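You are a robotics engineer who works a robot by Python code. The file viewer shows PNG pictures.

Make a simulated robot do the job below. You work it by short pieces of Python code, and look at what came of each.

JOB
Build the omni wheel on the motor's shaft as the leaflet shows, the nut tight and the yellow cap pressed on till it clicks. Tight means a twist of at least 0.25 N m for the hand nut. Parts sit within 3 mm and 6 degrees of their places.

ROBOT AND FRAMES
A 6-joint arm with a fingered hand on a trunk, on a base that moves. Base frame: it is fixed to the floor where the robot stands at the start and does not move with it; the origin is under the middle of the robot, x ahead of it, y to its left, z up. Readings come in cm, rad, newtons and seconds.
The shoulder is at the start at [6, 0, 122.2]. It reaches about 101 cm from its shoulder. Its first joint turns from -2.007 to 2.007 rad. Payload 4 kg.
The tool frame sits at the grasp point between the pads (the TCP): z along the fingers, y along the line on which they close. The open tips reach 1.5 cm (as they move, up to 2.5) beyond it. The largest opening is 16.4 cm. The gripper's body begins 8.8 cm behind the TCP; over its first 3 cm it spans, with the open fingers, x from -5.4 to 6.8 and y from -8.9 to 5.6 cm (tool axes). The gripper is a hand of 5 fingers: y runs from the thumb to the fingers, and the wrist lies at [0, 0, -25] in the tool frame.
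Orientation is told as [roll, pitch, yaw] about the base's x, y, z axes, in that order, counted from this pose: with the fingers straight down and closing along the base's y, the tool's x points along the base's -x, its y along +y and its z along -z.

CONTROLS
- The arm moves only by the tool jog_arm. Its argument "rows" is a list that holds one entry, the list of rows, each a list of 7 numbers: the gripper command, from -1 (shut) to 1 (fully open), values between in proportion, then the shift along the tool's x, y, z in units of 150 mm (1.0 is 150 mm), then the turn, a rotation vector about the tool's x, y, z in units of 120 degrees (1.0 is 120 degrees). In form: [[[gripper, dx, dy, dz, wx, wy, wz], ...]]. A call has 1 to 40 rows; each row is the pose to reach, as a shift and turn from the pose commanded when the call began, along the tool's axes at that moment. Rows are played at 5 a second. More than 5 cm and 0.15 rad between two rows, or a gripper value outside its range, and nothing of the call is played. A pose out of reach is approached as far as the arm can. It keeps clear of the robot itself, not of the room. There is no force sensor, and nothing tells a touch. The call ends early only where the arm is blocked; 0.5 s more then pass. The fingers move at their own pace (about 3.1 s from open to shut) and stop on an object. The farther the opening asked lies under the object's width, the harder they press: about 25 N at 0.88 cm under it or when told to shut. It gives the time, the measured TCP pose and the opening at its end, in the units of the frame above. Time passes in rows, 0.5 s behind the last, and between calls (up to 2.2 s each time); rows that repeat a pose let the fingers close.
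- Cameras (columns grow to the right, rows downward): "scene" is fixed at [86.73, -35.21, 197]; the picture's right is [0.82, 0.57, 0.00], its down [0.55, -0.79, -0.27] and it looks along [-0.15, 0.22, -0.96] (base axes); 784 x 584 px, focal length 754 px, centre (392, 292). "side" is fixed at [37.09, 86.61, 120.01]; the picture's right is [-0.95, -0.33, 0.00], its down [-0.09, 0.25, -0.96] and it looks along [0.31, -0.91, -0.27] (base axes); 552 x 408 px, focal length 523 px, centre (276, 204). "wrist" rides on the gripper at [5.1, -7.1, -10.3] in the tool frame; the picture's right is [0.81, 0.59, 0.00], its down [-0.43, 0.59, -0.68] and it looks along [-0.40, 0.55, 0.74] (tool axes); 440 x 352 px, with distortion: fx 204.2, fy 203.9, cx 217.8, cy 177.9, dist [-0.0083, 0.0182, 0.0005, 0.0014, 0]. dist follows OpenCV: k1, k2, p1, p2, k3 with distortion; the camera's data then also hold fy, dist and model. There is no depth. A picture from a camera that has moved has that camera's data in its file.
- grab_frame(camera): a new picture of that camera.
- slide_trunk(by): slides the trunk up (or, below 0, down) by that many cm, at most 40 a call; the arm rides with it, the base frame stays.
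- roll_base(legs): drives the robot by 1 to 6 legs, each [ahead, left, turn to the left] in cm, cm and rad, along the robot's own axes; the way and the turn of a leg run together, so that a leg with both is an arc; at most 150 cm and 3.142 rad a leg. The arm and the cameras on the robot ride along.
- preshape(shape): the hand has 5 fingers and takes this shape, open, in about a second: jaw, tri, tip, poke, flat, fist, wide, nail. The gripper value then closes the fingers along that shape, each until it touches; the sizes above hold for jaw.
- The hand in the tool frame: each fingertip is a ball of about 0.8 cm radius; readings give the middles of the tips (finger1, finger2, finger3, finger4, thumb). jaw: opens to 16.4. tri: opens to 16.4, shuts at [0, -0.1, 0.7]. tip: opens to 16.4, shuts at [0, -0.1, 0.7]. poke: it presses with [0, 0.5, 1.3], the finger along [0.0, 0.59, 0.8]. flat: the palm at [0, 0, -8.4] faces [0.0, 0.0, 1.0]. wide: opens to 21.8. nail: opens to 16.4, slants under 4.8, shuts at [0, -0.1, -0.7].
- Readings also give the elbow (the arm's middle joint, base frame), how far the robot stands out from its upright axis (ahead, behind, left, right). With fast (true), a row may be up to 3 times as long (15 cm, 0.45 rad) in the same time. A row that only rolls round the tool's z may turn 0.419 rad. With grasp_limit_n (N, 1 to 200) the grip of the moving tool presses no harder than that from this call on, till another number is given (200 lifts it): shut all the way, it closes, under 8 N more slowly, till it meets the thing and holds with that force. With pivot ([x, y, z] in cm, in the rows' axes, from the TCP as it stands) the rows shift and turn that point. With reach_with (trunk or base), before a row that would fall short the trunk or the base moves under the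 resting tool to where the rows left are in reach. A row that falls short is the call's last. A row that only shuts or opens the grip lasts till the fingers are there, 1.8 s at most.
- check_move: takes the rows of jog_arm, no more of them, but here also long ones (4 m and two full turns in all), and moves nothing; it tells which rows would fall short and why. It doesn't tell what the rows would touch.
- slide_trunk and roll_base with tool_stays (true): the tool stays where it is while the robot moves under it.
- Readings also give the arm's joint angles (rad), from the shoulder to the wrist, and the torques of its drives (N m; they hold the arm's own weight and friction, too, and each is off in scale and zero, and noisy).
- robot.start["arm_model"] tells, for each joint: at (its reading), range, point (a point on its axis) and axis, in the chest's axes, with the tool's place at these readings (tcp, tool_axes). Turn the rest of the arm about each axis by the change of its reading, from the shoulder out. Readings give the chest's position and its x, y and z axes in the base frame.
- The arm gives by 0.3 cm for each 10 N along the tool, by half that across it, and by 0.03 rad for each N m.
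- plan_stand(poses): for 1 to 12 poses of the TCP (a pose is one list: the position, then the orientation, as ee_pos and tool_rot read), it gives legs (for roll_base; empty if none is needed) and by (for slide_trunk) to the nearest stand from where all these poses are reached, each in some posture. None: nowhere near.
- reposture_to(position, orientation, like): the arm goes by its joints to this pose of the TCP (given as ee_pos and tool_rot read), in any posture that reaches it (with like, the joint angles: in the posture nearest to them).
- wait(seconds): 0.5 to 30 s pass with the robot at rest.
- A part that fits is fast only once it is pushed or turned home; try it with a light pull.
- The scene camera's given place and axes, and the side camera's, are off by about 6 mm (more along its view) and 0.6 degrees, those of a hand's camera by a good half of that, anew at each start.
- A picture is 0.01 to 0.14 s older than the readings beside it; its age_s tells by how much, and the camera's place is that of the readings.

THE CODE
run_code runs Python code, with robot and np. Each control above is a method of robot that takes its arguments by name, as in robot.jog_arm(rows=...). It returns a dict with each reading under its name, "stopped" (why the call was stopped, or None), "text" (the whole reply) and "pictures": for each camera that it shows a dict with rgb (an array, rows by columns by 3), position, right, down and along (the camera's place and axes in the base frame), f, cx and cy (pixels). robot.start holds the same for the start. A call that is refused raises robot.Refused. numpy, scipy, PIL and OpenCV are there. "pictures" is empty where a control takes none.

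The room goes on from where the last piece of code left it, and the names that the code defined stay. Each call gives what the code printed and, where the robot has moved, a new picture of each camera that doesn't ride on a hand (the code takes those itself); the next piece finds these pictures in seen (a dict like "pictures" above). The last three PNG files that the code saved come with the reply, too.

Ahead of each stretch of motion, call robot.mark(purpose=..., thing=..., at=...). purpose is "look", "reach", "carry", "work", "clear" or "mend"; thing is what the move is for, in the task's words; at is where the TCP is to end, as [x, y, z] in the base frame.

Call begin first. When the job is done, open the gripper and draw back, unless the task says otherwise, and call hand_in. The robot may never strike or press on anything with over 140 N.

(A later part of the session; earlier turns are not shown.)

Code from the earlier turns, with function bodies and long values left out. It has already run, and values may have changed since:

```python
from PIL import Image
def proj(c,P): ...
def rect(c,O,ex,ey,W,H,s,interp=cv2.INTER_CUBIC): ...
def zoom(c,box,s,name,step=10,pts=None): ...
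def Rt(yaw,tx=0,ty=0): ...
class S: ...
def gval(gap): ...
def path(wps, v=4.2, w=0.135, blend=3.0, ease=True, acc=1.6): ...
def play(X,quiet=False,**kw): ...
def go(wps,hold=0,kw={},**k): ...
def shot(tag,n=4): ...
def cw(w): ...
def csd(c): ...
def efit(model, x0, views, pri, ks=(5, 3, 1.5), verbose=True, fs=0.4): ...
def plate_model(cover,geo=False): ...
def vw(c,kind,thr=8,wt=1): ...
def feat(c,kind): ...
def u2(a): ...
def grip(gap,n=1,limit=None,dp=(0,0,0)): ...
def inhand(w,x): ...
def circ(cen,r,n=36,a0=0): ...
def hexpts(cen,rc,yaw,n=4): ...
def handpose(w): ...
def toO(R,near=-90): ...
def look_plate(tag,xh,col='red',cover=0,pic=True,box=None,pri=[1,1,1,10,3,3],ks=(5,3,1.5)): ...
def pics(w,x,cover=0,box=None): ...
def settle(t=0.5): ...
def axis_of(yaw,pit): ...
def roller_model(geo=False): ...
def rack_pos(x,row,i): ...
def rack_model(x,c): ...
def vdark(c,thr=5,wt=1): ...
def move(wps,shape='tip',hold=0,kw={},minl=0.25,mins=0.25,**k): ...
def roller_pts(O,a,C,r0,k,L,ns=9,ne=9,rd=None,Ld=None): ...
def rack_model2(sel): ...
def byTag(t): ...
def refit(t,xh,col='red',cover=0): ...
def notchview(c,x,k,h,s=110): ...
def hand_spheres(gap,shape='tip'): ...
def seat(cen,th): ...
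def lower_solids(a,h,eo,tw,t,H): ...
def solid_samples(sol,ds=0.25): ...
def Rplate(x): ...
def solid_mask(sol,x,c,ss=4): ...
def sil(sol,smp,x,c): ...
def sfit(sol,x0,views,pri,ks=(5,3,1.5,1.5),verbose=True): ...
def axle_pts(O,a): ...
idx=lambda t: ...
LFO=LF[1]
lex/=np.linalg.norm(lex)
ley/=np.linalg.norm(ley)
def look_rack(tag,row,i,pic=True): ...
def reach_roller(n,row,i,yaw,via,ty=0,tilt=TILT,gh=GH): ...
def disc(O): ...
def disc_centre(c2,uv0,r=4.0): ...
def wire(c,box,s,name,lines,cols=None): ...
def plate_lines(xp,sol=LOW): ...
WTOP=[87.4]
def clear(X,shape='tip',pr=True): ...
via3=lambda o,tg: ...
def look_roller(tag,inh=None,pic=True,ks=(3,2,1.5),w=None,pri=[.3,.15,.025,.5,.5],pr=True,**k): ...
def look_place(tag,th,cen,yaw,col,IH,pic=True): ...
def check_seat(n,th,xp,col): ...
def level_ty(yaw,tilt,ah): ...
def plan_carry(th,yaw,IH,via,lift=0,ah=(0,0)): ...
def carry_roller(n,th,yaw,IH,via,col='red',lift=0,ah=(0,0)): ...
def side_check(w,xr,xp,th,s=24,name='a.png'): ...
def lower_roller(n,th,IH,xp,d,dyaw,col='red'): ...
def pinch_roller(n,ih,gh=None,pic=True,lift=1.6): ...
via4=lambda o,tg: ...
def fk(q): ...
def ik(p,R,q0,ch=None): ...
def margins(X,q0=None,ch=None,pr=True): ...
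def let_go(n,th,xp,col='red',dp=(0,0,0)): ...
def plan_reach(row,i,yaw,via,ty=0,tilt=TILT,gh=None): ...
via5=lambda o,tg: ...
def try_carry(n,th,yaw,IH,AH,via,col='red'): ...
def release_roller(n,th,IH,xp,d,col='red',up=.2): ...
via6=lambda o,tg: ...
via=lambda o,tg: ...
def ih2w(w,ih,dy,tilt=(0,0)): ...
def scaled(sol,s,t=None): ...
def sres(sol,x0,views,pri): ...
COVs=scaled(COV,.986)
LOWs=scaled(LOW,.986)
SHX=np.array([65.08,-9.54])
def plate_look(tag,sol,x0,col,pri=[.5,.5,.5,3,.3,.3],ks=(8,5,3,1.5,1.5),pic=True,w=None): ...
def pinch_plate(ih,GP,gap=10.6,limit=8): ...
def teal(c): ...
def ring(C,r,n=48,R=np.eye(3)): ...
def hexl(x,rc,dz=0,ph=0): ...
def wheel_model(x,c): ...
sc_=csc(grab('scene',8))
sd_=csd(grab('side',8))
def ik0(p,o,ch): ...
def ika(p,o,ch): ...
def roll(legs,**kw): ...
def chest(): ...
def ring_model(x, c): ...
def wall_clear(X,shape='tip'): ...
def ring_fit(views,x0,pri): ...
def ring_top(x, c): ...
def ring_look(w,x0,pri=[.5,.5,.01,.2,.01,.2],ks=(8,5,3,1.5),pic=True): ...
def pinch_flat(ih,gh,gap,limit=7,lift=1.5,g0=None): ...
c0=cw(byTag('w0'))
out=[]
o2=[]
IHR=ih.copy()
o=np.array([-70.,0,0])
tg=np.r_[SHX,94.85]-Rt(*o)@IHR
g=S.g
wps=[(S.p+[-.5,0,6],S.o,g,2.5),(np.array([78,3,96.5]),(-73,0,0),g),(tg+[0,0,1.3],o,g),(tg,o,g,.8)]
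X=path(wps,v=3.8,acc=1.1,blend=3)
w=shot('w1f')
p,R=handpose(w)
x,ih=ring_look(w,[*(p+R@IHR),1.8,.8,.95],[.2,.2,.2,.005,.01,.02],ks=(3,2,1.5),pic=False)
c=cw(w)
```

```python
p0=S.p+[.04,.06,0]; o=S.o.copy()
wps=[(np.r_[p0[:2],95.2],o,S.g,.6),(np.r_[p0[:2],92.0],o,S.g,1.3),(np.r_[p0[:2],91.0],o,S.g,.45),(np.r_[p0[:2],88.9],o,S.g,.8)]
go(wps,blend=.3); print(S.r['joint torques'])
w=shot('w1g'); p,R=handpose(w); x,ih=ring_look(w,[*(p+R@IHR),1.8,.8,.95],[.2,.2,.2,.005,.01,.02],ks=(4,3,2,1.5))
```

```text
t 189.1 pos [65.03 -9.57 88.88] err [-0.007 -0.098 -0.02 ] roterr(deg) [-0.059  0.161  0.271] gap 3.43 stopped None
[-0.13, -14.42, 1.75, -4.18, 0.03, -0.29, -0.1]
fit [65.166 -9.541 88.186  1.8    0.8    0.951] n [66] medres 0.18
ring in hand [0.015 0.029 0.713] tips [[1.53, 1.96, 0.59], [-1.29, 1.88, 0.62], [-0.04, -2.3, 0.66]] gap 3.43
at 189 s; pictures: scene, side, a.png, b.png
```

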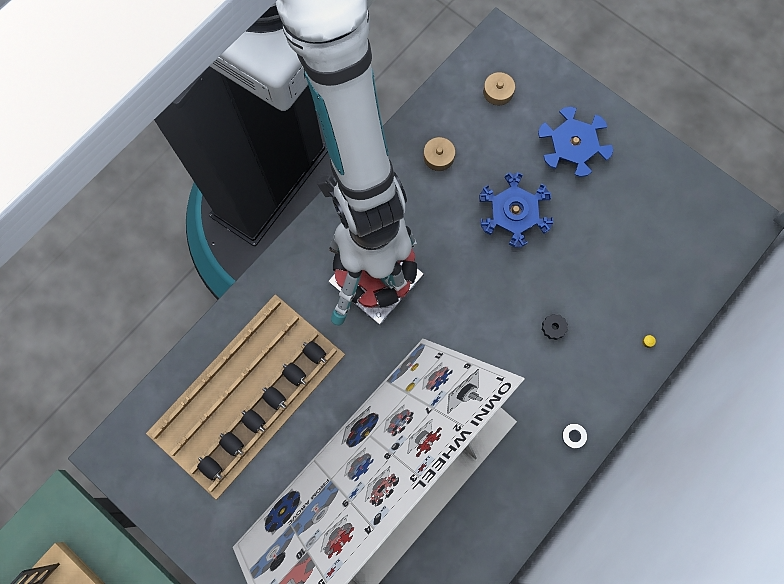

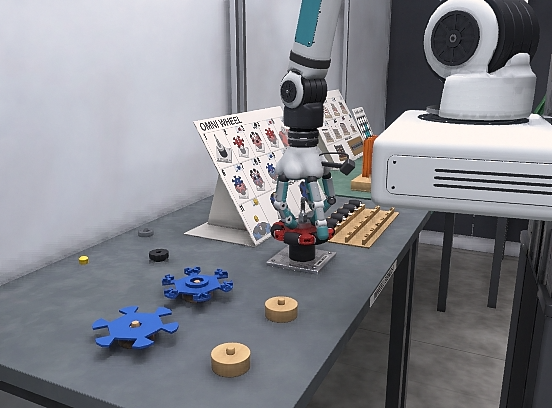

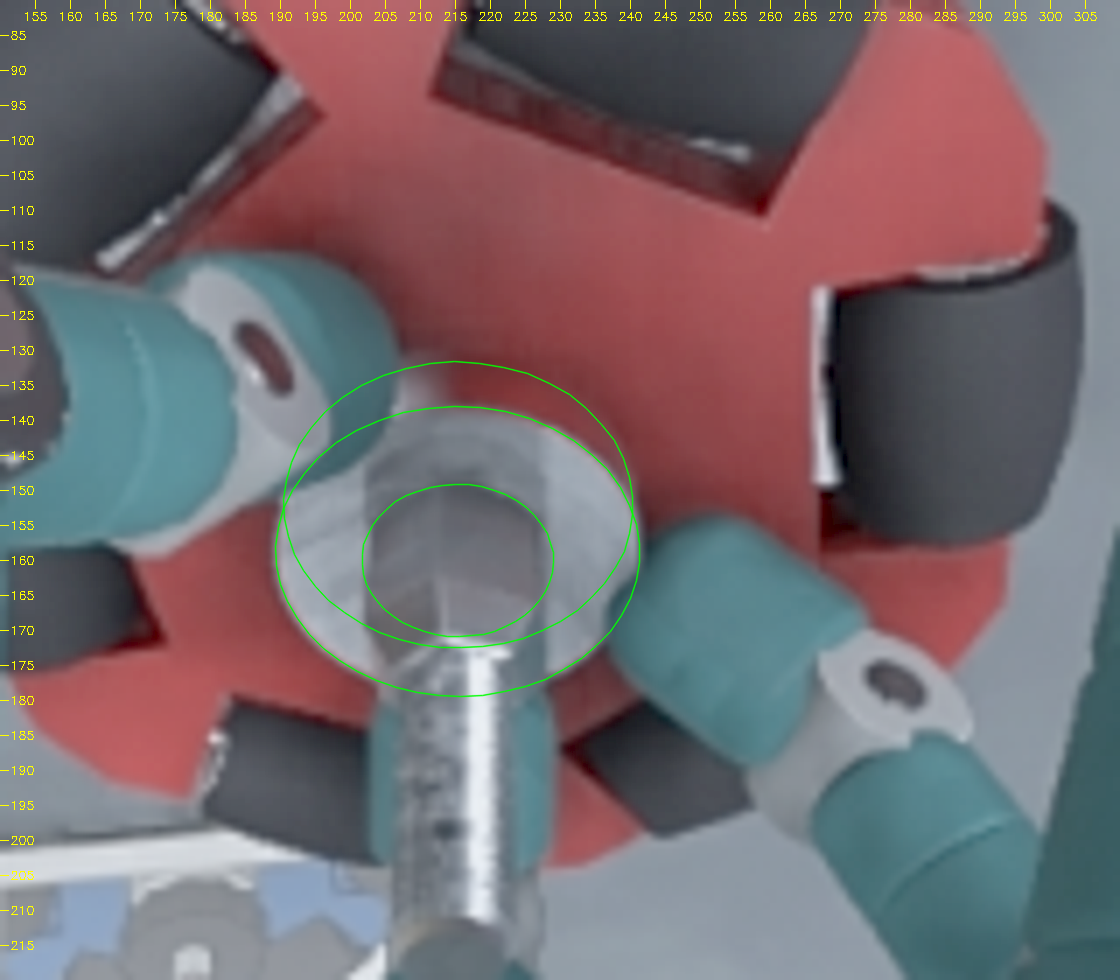

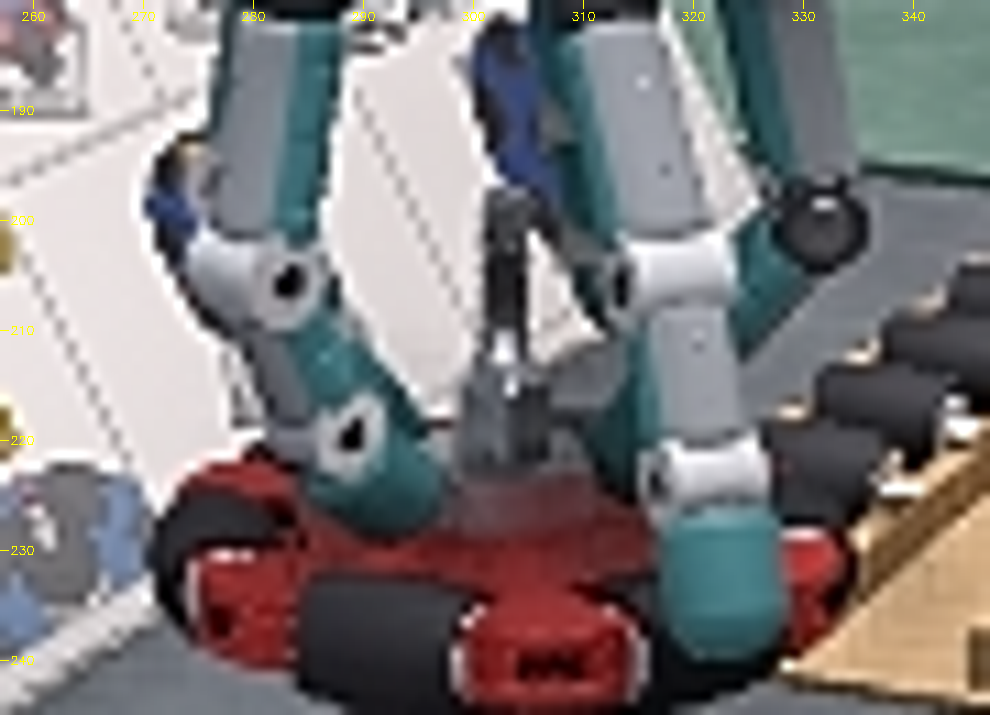

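```python
robot.mark(purpose='clear',thing='first metal ring',at=list(map(float,S.p+[0,0,7])))
g=gval(4.8); p0=S.p.copy()
play(np.array([np.r_[p0-[0,0,.08],S.o,S.g],np.r_[p0-[0,0,.08],S.o,g]]+[np.r_[p0+[0,0,z],S.o,g] for z in(.4,1.5,3.2)]),grasp_limit_n=10)
w=shot('w1h'); x,ih=ring_look(w,[*x[:2],88.0,1.8,.8,.95],[.2,.2,.3,.005,.01,.02],ks=(4,3,2,1.5))
WTOP[0]=88.0
GN=np.array([-.03,-1.6,.52]); BL=np.array([77.55,12.2,82.25]); o=np.array([5.7-60,0,0]); tg=BL-Rt(*o)@GN; g=gval(12.0)
wps=[(np.r_[S.p[:2],96.5],S.o,gval(6.5)),(tg+[-2,-4,12],o,gval(11)),(tg+[0,0,7],o,g),(tg+[0,0,3.0],o,g,2)]
X=path(wps,blend=2.2); margins(X)
robot.mark(purpose='reach',thing='blue cradle plate',at=list(map(float,tg)))
import shutil; shutil.copy('b.png','c.png')
move(wps,blend=2.2)
w,x,ih=plate_look('b1',LOWs,[*BL,5.7,0,0],'blue')
```

```text
t 191.3 pos [65.18 -9.74 92.09] err [ 0.143 -0.268 -0.01 ] roterr(deg) [-0.059  0.161  0.271] gap 4.95 stopped None
fit [65.136 -9.573 88.148  1.8    0.8    0.964] n [75] medres 0.123
ring in hand [0.096 0.008 3.989] tips [[1.94, 2.56, 0.58], [-1.83, 2.63, 0.59], [0.02, -3.14, 0.64]] gap 4.95
joint margins [1.41 0.56 9.   0.15 2.86 0.91 2.11] max step [0.12 0.1  0.   0.06 0.   0.05 0.07] ik err 0.00 end [-0.11  0.69  0.    2.09  0.    0.37 -0.51]
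rows 12 clear: leaflet 10.0 shaft 2.1 table 4.0 wheel 3.1 (row 0; inner rows 5.9)
t 194.1 pos [78.96 13.19 85.58] err [ 0.128  0.032 -0.19 ] roterr(deg) [-0.286  0.005  0.212] gap 11.53 stopped None
sfit [77.437 12.223 82.238  5.619 -0.205  0.08 ] bias 0.21 n [261] medres 0.145 sig [0.006 0.004 0.013 0.044]
in hand [ 0.09 -1.78  3.46] yaw -0.3 tilt [-0.1 -0. ] | tips r [8.31 8.32 4.92] ang [ -2.1   1.8 -28.5] z [2.87 2.83 2.85] gap 11.53
at 194 s; pictures: scene, side, c.png, a.png, b.png
```

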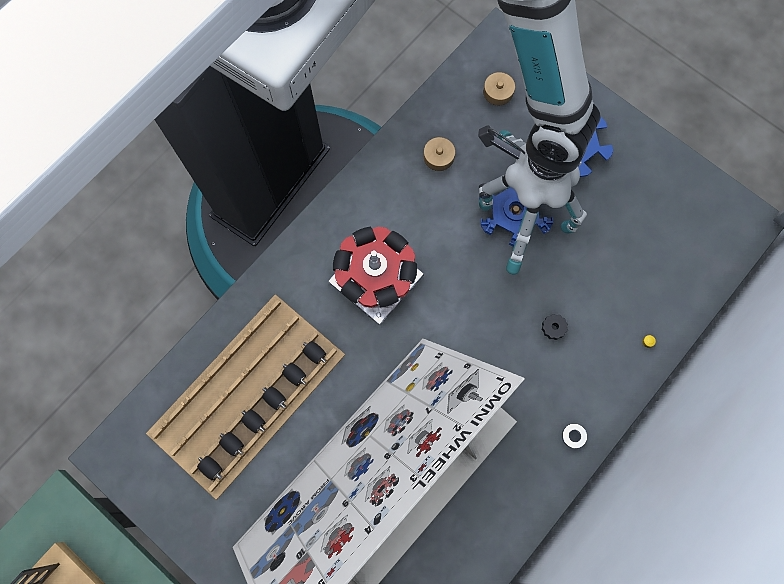

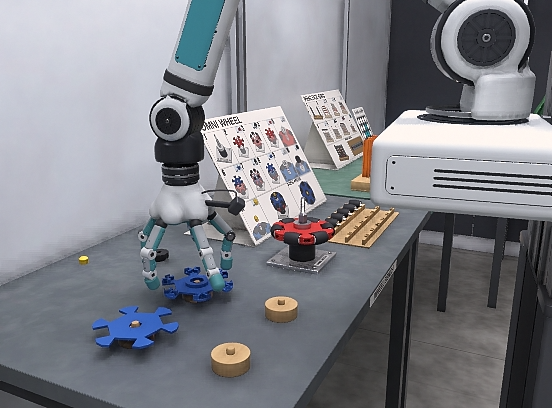

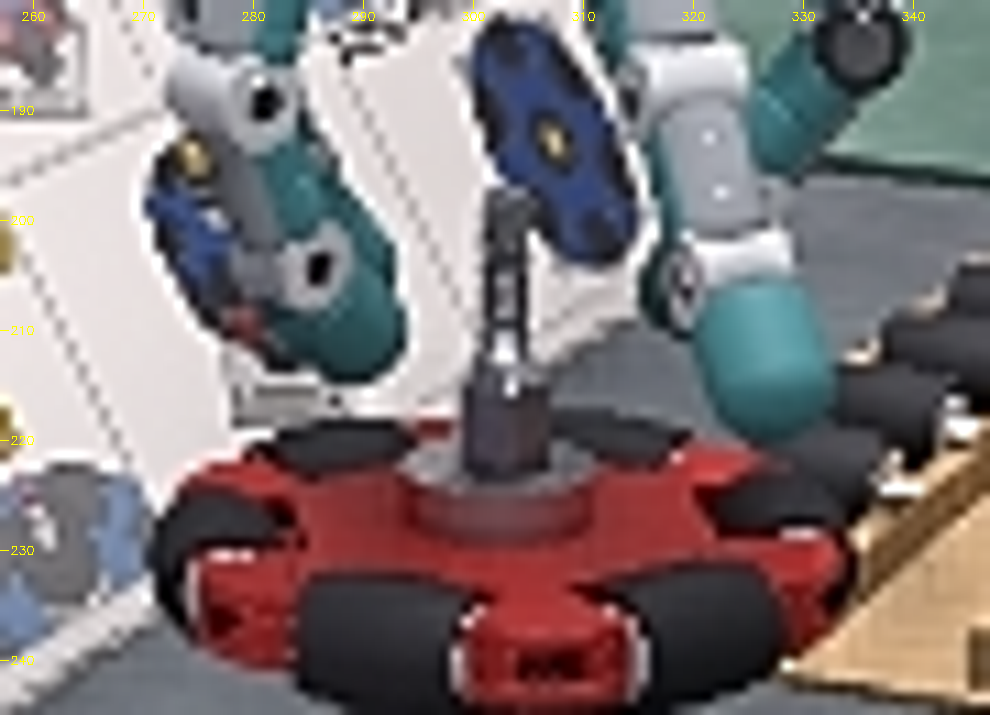

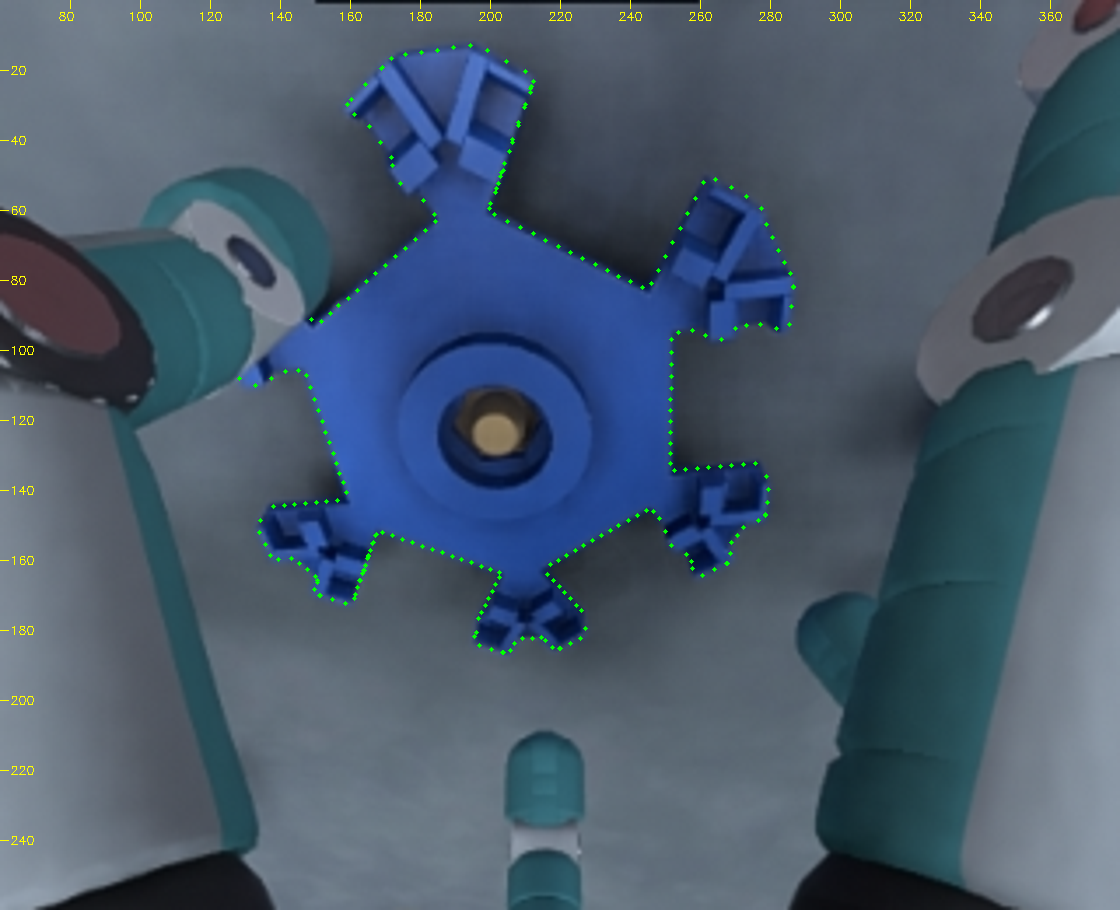

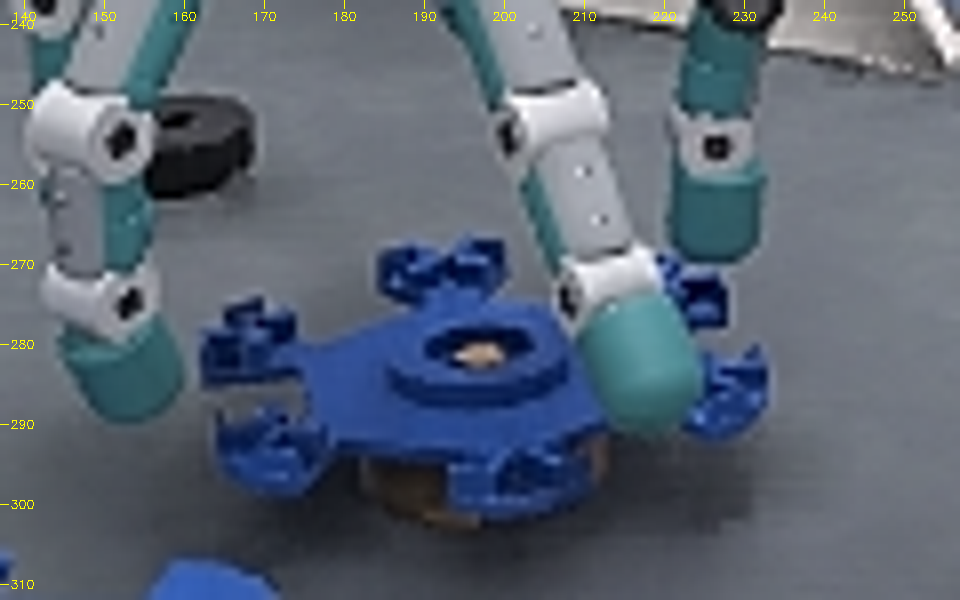

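```python
def pinch_plate(ih,GN,gap=8.7,limit=10):
    R=Rt(*S.o); d=ih[0]-GN; assert np.abs(d[:2]).max()<.6 and 2<d[2]<3.6
    o=S.o+[((ih[1]+30)%60-30),0,0]; assert abs(o[0]-S.o[0])<3
    X=path([(S.p+R@(d*[1,1,.35]),o,S.g,1.2),(S.p+R@d,o,S.g,1.0)],blend=.5)
    X=np.vstack([X,X[-1]]+[np.r_[X[-1,:6],gval(gap)]]*4)
    play(X,grasp_limit_n=limit); print(S.r['fingertips'],S.r['joint torques'])
GN=np.array([-.03,-1.6,.55])
pinch_plate(ih,GN)
w,x,ih=plate_look('b2',LOWs,[*GN,0],'blue',pri=[.5,.5,.5,3,2,2],pic=False)
assert np.abs(ih[2]).max()<1.5 and abs(ih[0][2]-.55)<.2 and 9.3<S.r['finger_gap']<10.8
robot.mark(purpose='carry',thing='blue cradle plate',at=[66.,-8.2,89.])
p0=S.p.copy(); play(np.array([np.r_[p0+[0,0,z],S.o,S.g] for z in(.12,.4,.75,1.15)])); print(S.r['fingertips'])
w,x,ih=plate_look('b3',LOWs,[*ih[0],0],'blue',pri=[.5,.5,.5,3,2,2])
```

```text
t 197.3 pos [78.65 13.09 82.88] err [ 0.032 -0.056  0.017] roterr(deg) [-0.179  0.154 -0.018] gap 9.7 stopped None
[[9.83, -3.21, 0.13], [3.3, 4.55, 0.71], [-3.39, 4.63, 0.57], [-9.86, -3.16, 0.04], [0.08, -5.57, 0.61]] [-0.82, -19.18, 1.87, -3.94, 0.07, 0.08, -0.06]
sfit [ 77.573  12.335  82.267 -54.645  -0.132   0.042] bias 0.26 n [231] medres 0.188 sig [0.005 0.004 0.01  0.049]
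in hand [-0.02 -1.34  0.66] yaw -0.1 tilt [-0.  -0.1] | tips r [6.76 6.85 4.23] ang [-0.5  0.6 28.7] z [-0.07  0.08  0.06] gap 9.7
t 198.6 pos [78.59 13.16 83.97] err [-0.028  0.014 -0.043] roterr(deg) [-0.179  0.154 -0.018] gap 9.7 stopped None
[[9.12, -2.95, 0.52], [3.34, 4.56, 0.62], [-3.39, 4.63, 0.57], [-9.19, -2.99, 0.5], [0.08, -5.57, 0.61]]
sfit [ 77.515  12.316  83.343 -54.908  -0.094   0.002] bias 0.25 n [238] medres 0.175 sig [0.005 0.004 0.01  0.045]
in hand [-0.03 -1.35  0.67] yaw -0.3 tilt [-0.1 -0.2] | tips r [6.81 6.86 4.22] ang [ 0.   1.1 28.8] z [0.02 0.08 0.07] gap 9.7
at 199 s; pictures: scene, side, a.png, b.png
```

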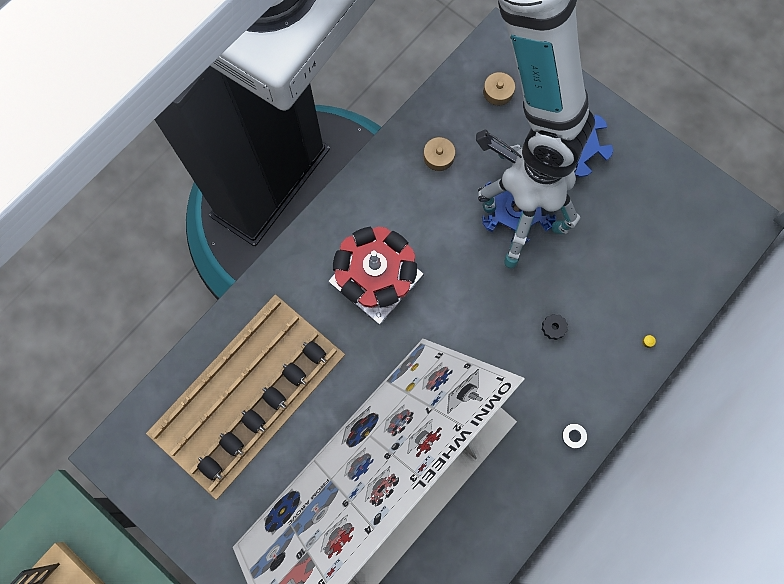

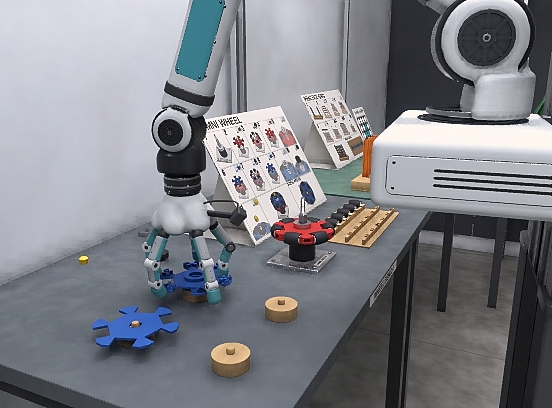

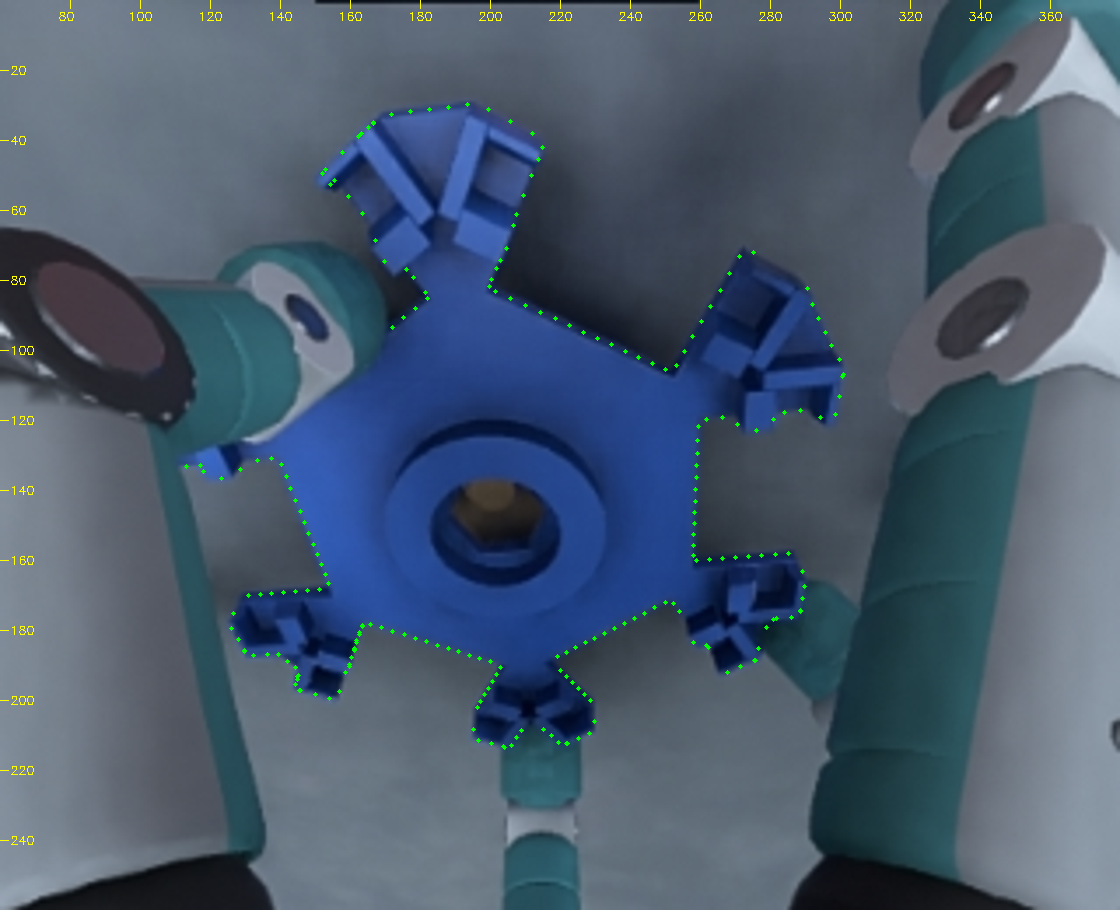

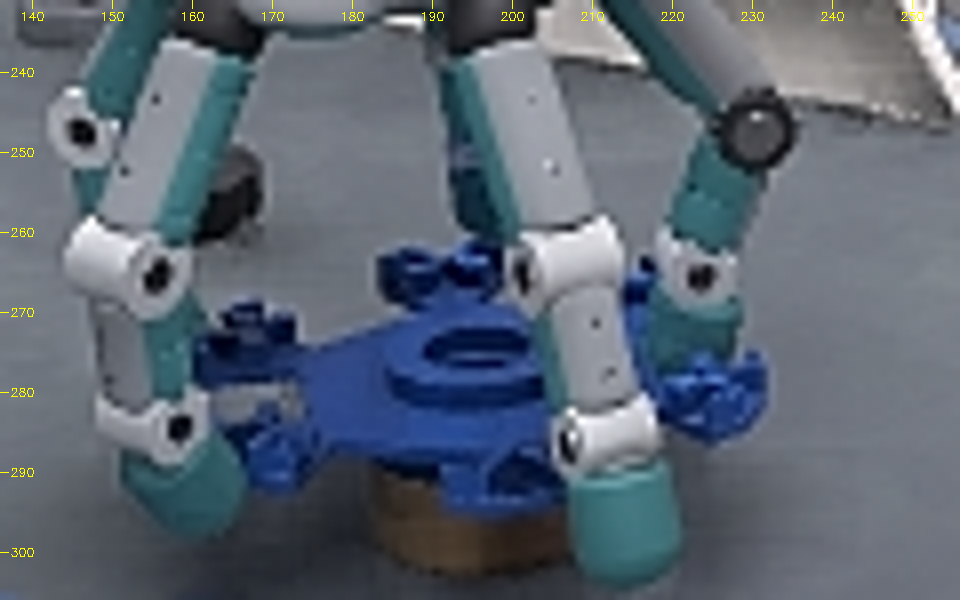

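```python
SHX=np.array([65.11,-9.55])
IHC=ih[0].copy(); o=np.array([24.1-60+.3,0,0]); tg=np.r_[SHX,94.2]-Rt(*o)@IHC; g=S.g
wps=[(S.p+[-.3,-.3,5],S.o,g,2),(np.array([73,4.5,96.3]),(-45,0,0),g),(tg+[0,0,1.6],o,g),(tg,o,g,1)]
X=path(wps,v=3.3,acc=1.0,blend=3); margins(X); print(X[-6:,:3]-tg)
move(wps,'hold',v=3.3,acc=1.0,blend=3)
w,x,ih=plate_look('b4',LOWs,[*IHC,0],'blue',pri=[.2,.2,.2,2,2,2],ks=(3,2,1.5)); c=cw(w)
xw2,E=efit(wheel_model,[*SHX,86.2,-5.5],[vdark(c)],[.3,.3,.05,1],ks=(3,2,1.5))
L=[hexl(x,.94,0,30),hexl(x,.94,-.3,30),ring([*x[:2],93.25],.42)]
u,v=proj(c,x[None,:3])[0].astype(int); box=(u-20,v-20,u+20,v+20)
A=wire(c,box,15,'c.png',L,[(0,255,0),(0,160,0),(255,255,0)]); B=wire(c,box,15,'c.png',[]); Image.fromarray(np.hstack([A,B])).save('c.png')
```

```text
joint margins [1.45 0.56 9.   0.15 2.86 0.92 1.55] max step [0.09 0.07 0.   0.05 0.   0.03 0.12] ik err 0.00 end [ 0.51  0.29  0.    2.42  0.    0.43 -1.45]
[[4.236 7.682 1.5  ]
 [2.753 4.992 1.535]
 [1.364 2.473 1.567]
 [0.374 0.678 1.417]
 [0.    0.    0.691]
 [0.    0.    0.   ]]
rows 14 clear: leaflet 8.7 shaft 1.7 table 3.2 wheel 5.0 (row 13; inner rows 6.5)
t 201.8 pos [65.88 -8.65 94.99] err [ 0.009 -0.221  0.122] roterr(deg) [-0.08  -0.013  0.248] gap 9.7 stopped None
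sfit [ 65.078  -9.8    94.31  -35.551   0.079  -0.07 ] bias 0.02 n [231] medres 0.187 sig [0.006 0.003 0.011 0.052]
in hand [-0.02 -1.36  0.65] yaw -0.2 tilt [-0.  -0.2] | tips r [6.94 6.87 4.21] ang [ 0.3  0.8 28.8] z [-0.03  0.06  0.06] gap 9.7
fit [64.992 -9.606 86.101 -5.904] n [107] medres 0.319
at 202 s; pictures: scene, side, a.png, b.png, c.png
```

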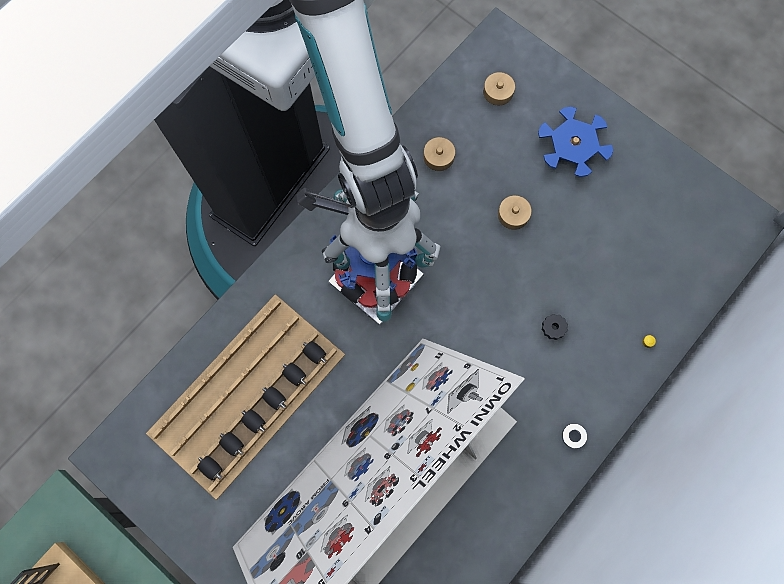

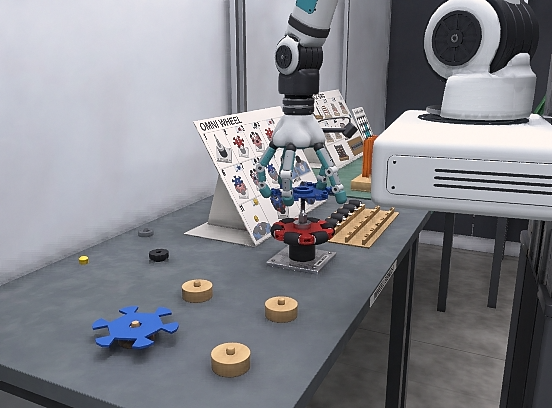

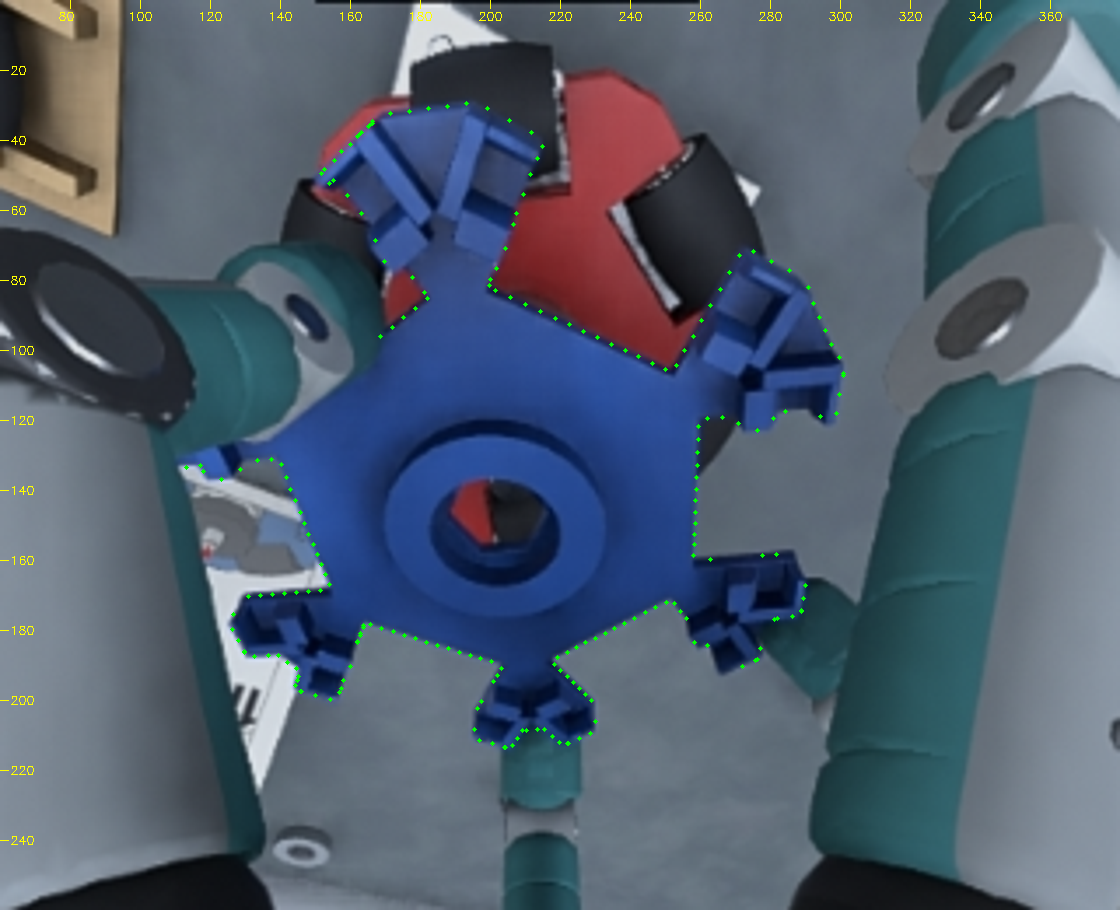

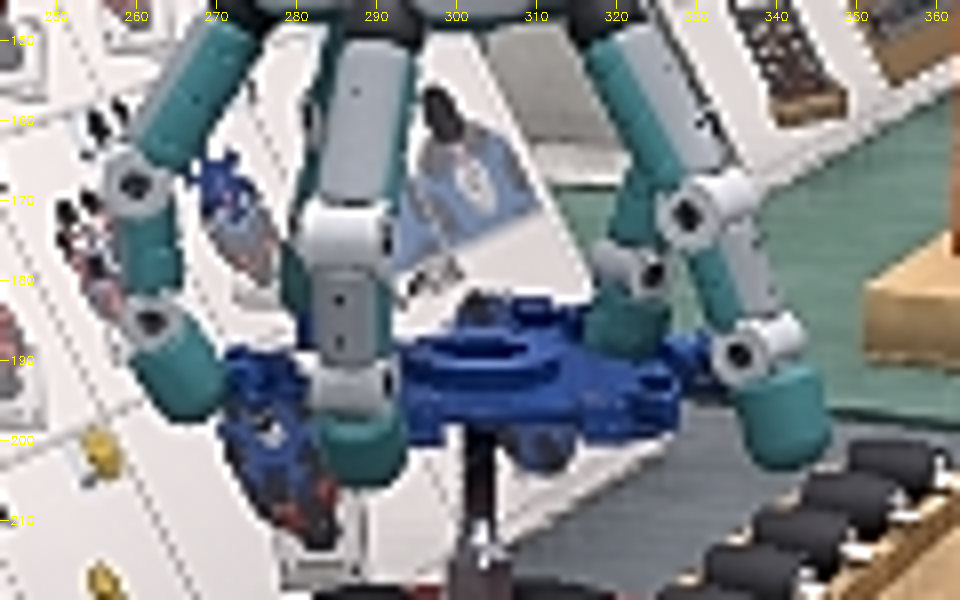

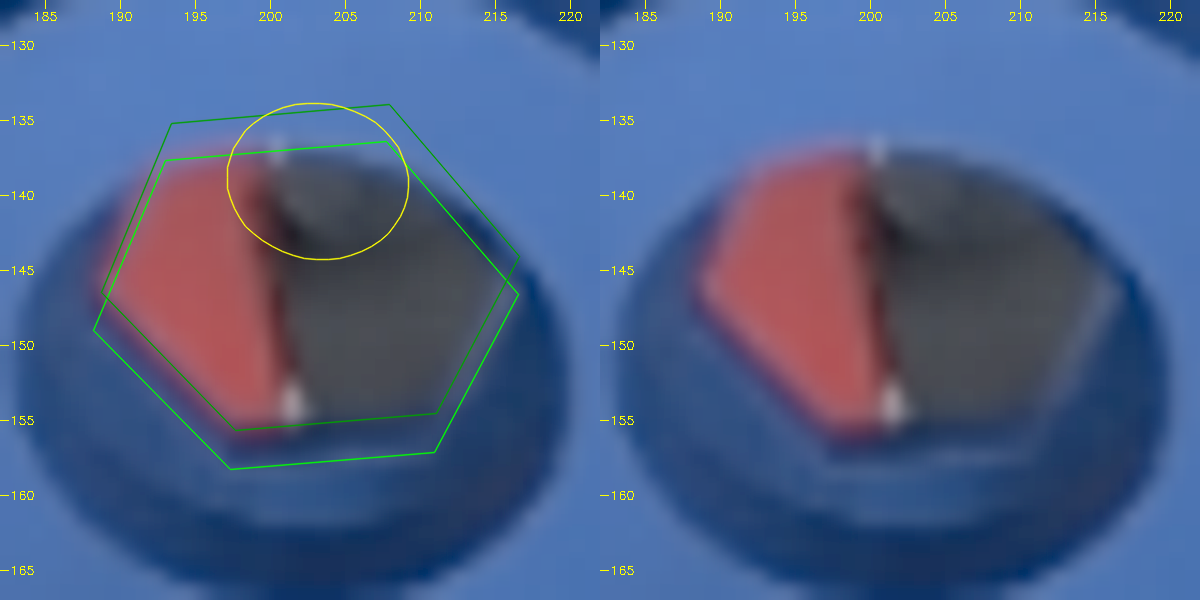

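```python
p0=S.p+[-.1,.18,0]; o=S.o+[-.3,0,0]
wps=[(np.r_[p0[:2],94.5],o,S.g,.5),(np.r_[p0[:2],91.2],o,S.g,1.2),(np.r_[p0[:2],90.1],o,S.g,.4)]
go(wps,blend=.3); print(S.r['joint torques'])
w,x,ih=plate_look('b5',LOWs,[*ih[0],0],'blue',pri=[.2,.2,.2,2,2,2],ks=(3,2,1.5)); c=cw(w)
xw2,E=efit(wheel_model,[*SHX,86.2,-5.5],[vdark(c)],[.3,.3,.05,1],ks=(3,2,1.5))
```

```text
t 203.8 pos [65.9  -8.46 90.02] err [ 0.129 -0.211 -0.08 ] roterr(deg) [-0.126  0.021 -0.025] gap 9.69 stopped None
[-1.35, -14.74, 1.77, -3.04, 0.11, 0.22, -0.1]
sfit [ 65.046  -9.587  89.401 -35.708  -0.006  -0.058] bias 0.11 n [216] medres 0.212 sig [0.006 0.003 0.012 0.051]
in hand [-0.02 -1.39  0.65] yaw 0.2 tilt [ 0.  -0.2] | tips r [6.91 6.91 4.18] ang [-0.3  0.4 28.4] z [-0.12 -0.    0.05] gap 9.69
fit [65.027 -9.609 86.068 -5.101] n [92] medres 0.237
at 204 s; pictures: scene, side, a.png, b.png
```

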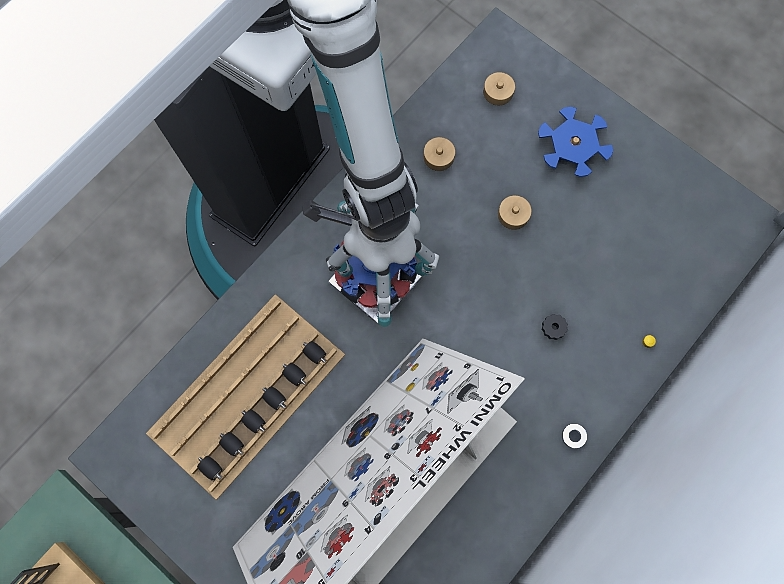

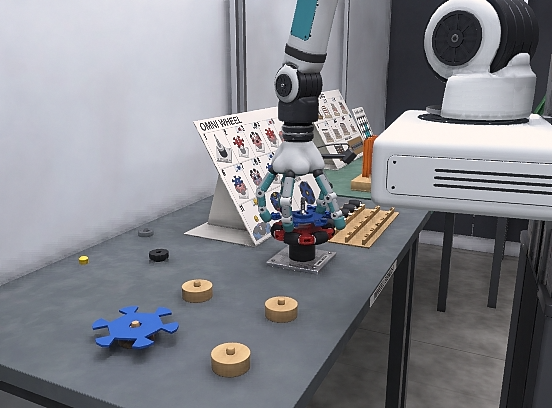

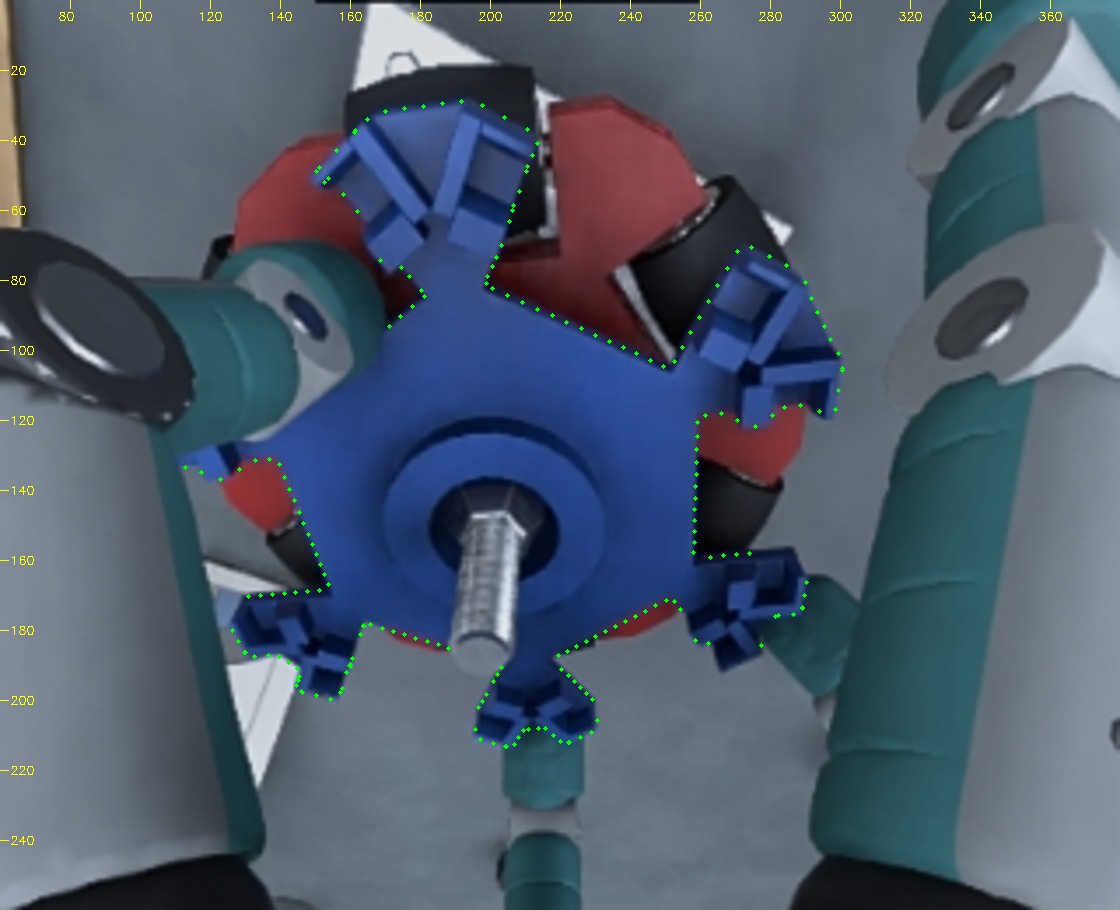

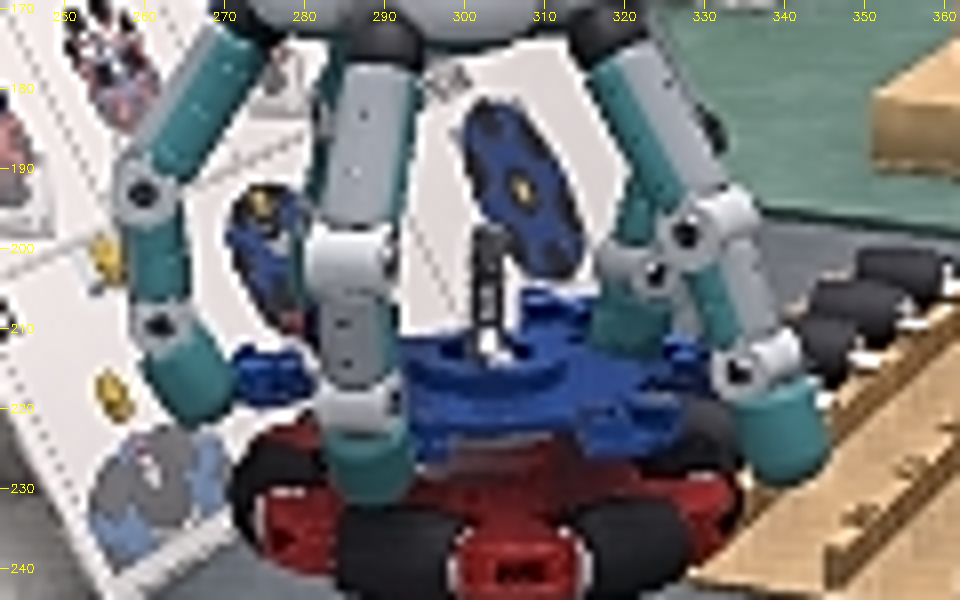

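```python
p=S.p-[0,0,.88]; play(path([(p,S.o,S.g,.4)]))
w,x,ih=plate_look('b6',LOWs,[*ih[0],0],'blue',pri=[.2,.2,.2,2,2,2],ks=(3,2,1.5),pic=False)
assert ih[0][2]>.3 and np.abs(ih[2]).max()<2
robot.mark(purpose='clear',thing='blue cradle plate',at=list(map(float,p+[0,0,3])))
g=gval(11.2); play(np.array([np.r_[p,S.o,g]]+[np.r_[p+[0,0,z],S.o,g] for z in(.3,1.3,3)]))
w,x,ih=plate_look('b7',LOWs,[*x[:2],88.4,x[3],0,0],'blue',pri=[.2,.2,.5,2,2,2],ks=(4,3,2,1.5))
```

```text
t 204.7 pos [65.82 -8.38 89.35] err [ 0.049 -0.131  0.13 ] roterr(deg) [-0.126  0.021 -0.025] gap 9.69 stopped None
sfit [ 65.021  -9.557  88.763 -36.203  -0.023   0.006] bias 0.14 n [227] medres 0.205 sig [0.006 0.003 0.013 0.05 ]
in hand [-0.07 -1.44  0.63] yaw -0.3 tilt [-0.  -0.1] | tips r [6.86 6.86 4.32] ang [-0.6  0.1 29.5] z [-0.04 -0.08 -0.06] gap 9.69
t 206.8 pos [65.82 -8.19 92.1 ] err [ 0.049  0.059 -0.12 ] roterr(deg) [-0.059  0.114 -0.024] gap 11.33 stopped None
sfit [ 65.044  -9.574  88.398 -35.721  -0.179   0.244] bias 0.19 n [260] medres 0.181 sig [0.007 0.003 0.017 0.048]
in hand [-0.19 -1.51  3.75] yaw 0.2 tilt [-0.   0.1] | tips r [7.78 7.62 4.82] ang [ 1.1  1.5 27.2] z [3.08 3.07 3.04] gap 11.33
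at 207 s; pictures: scene, side, a.png, b.png
```

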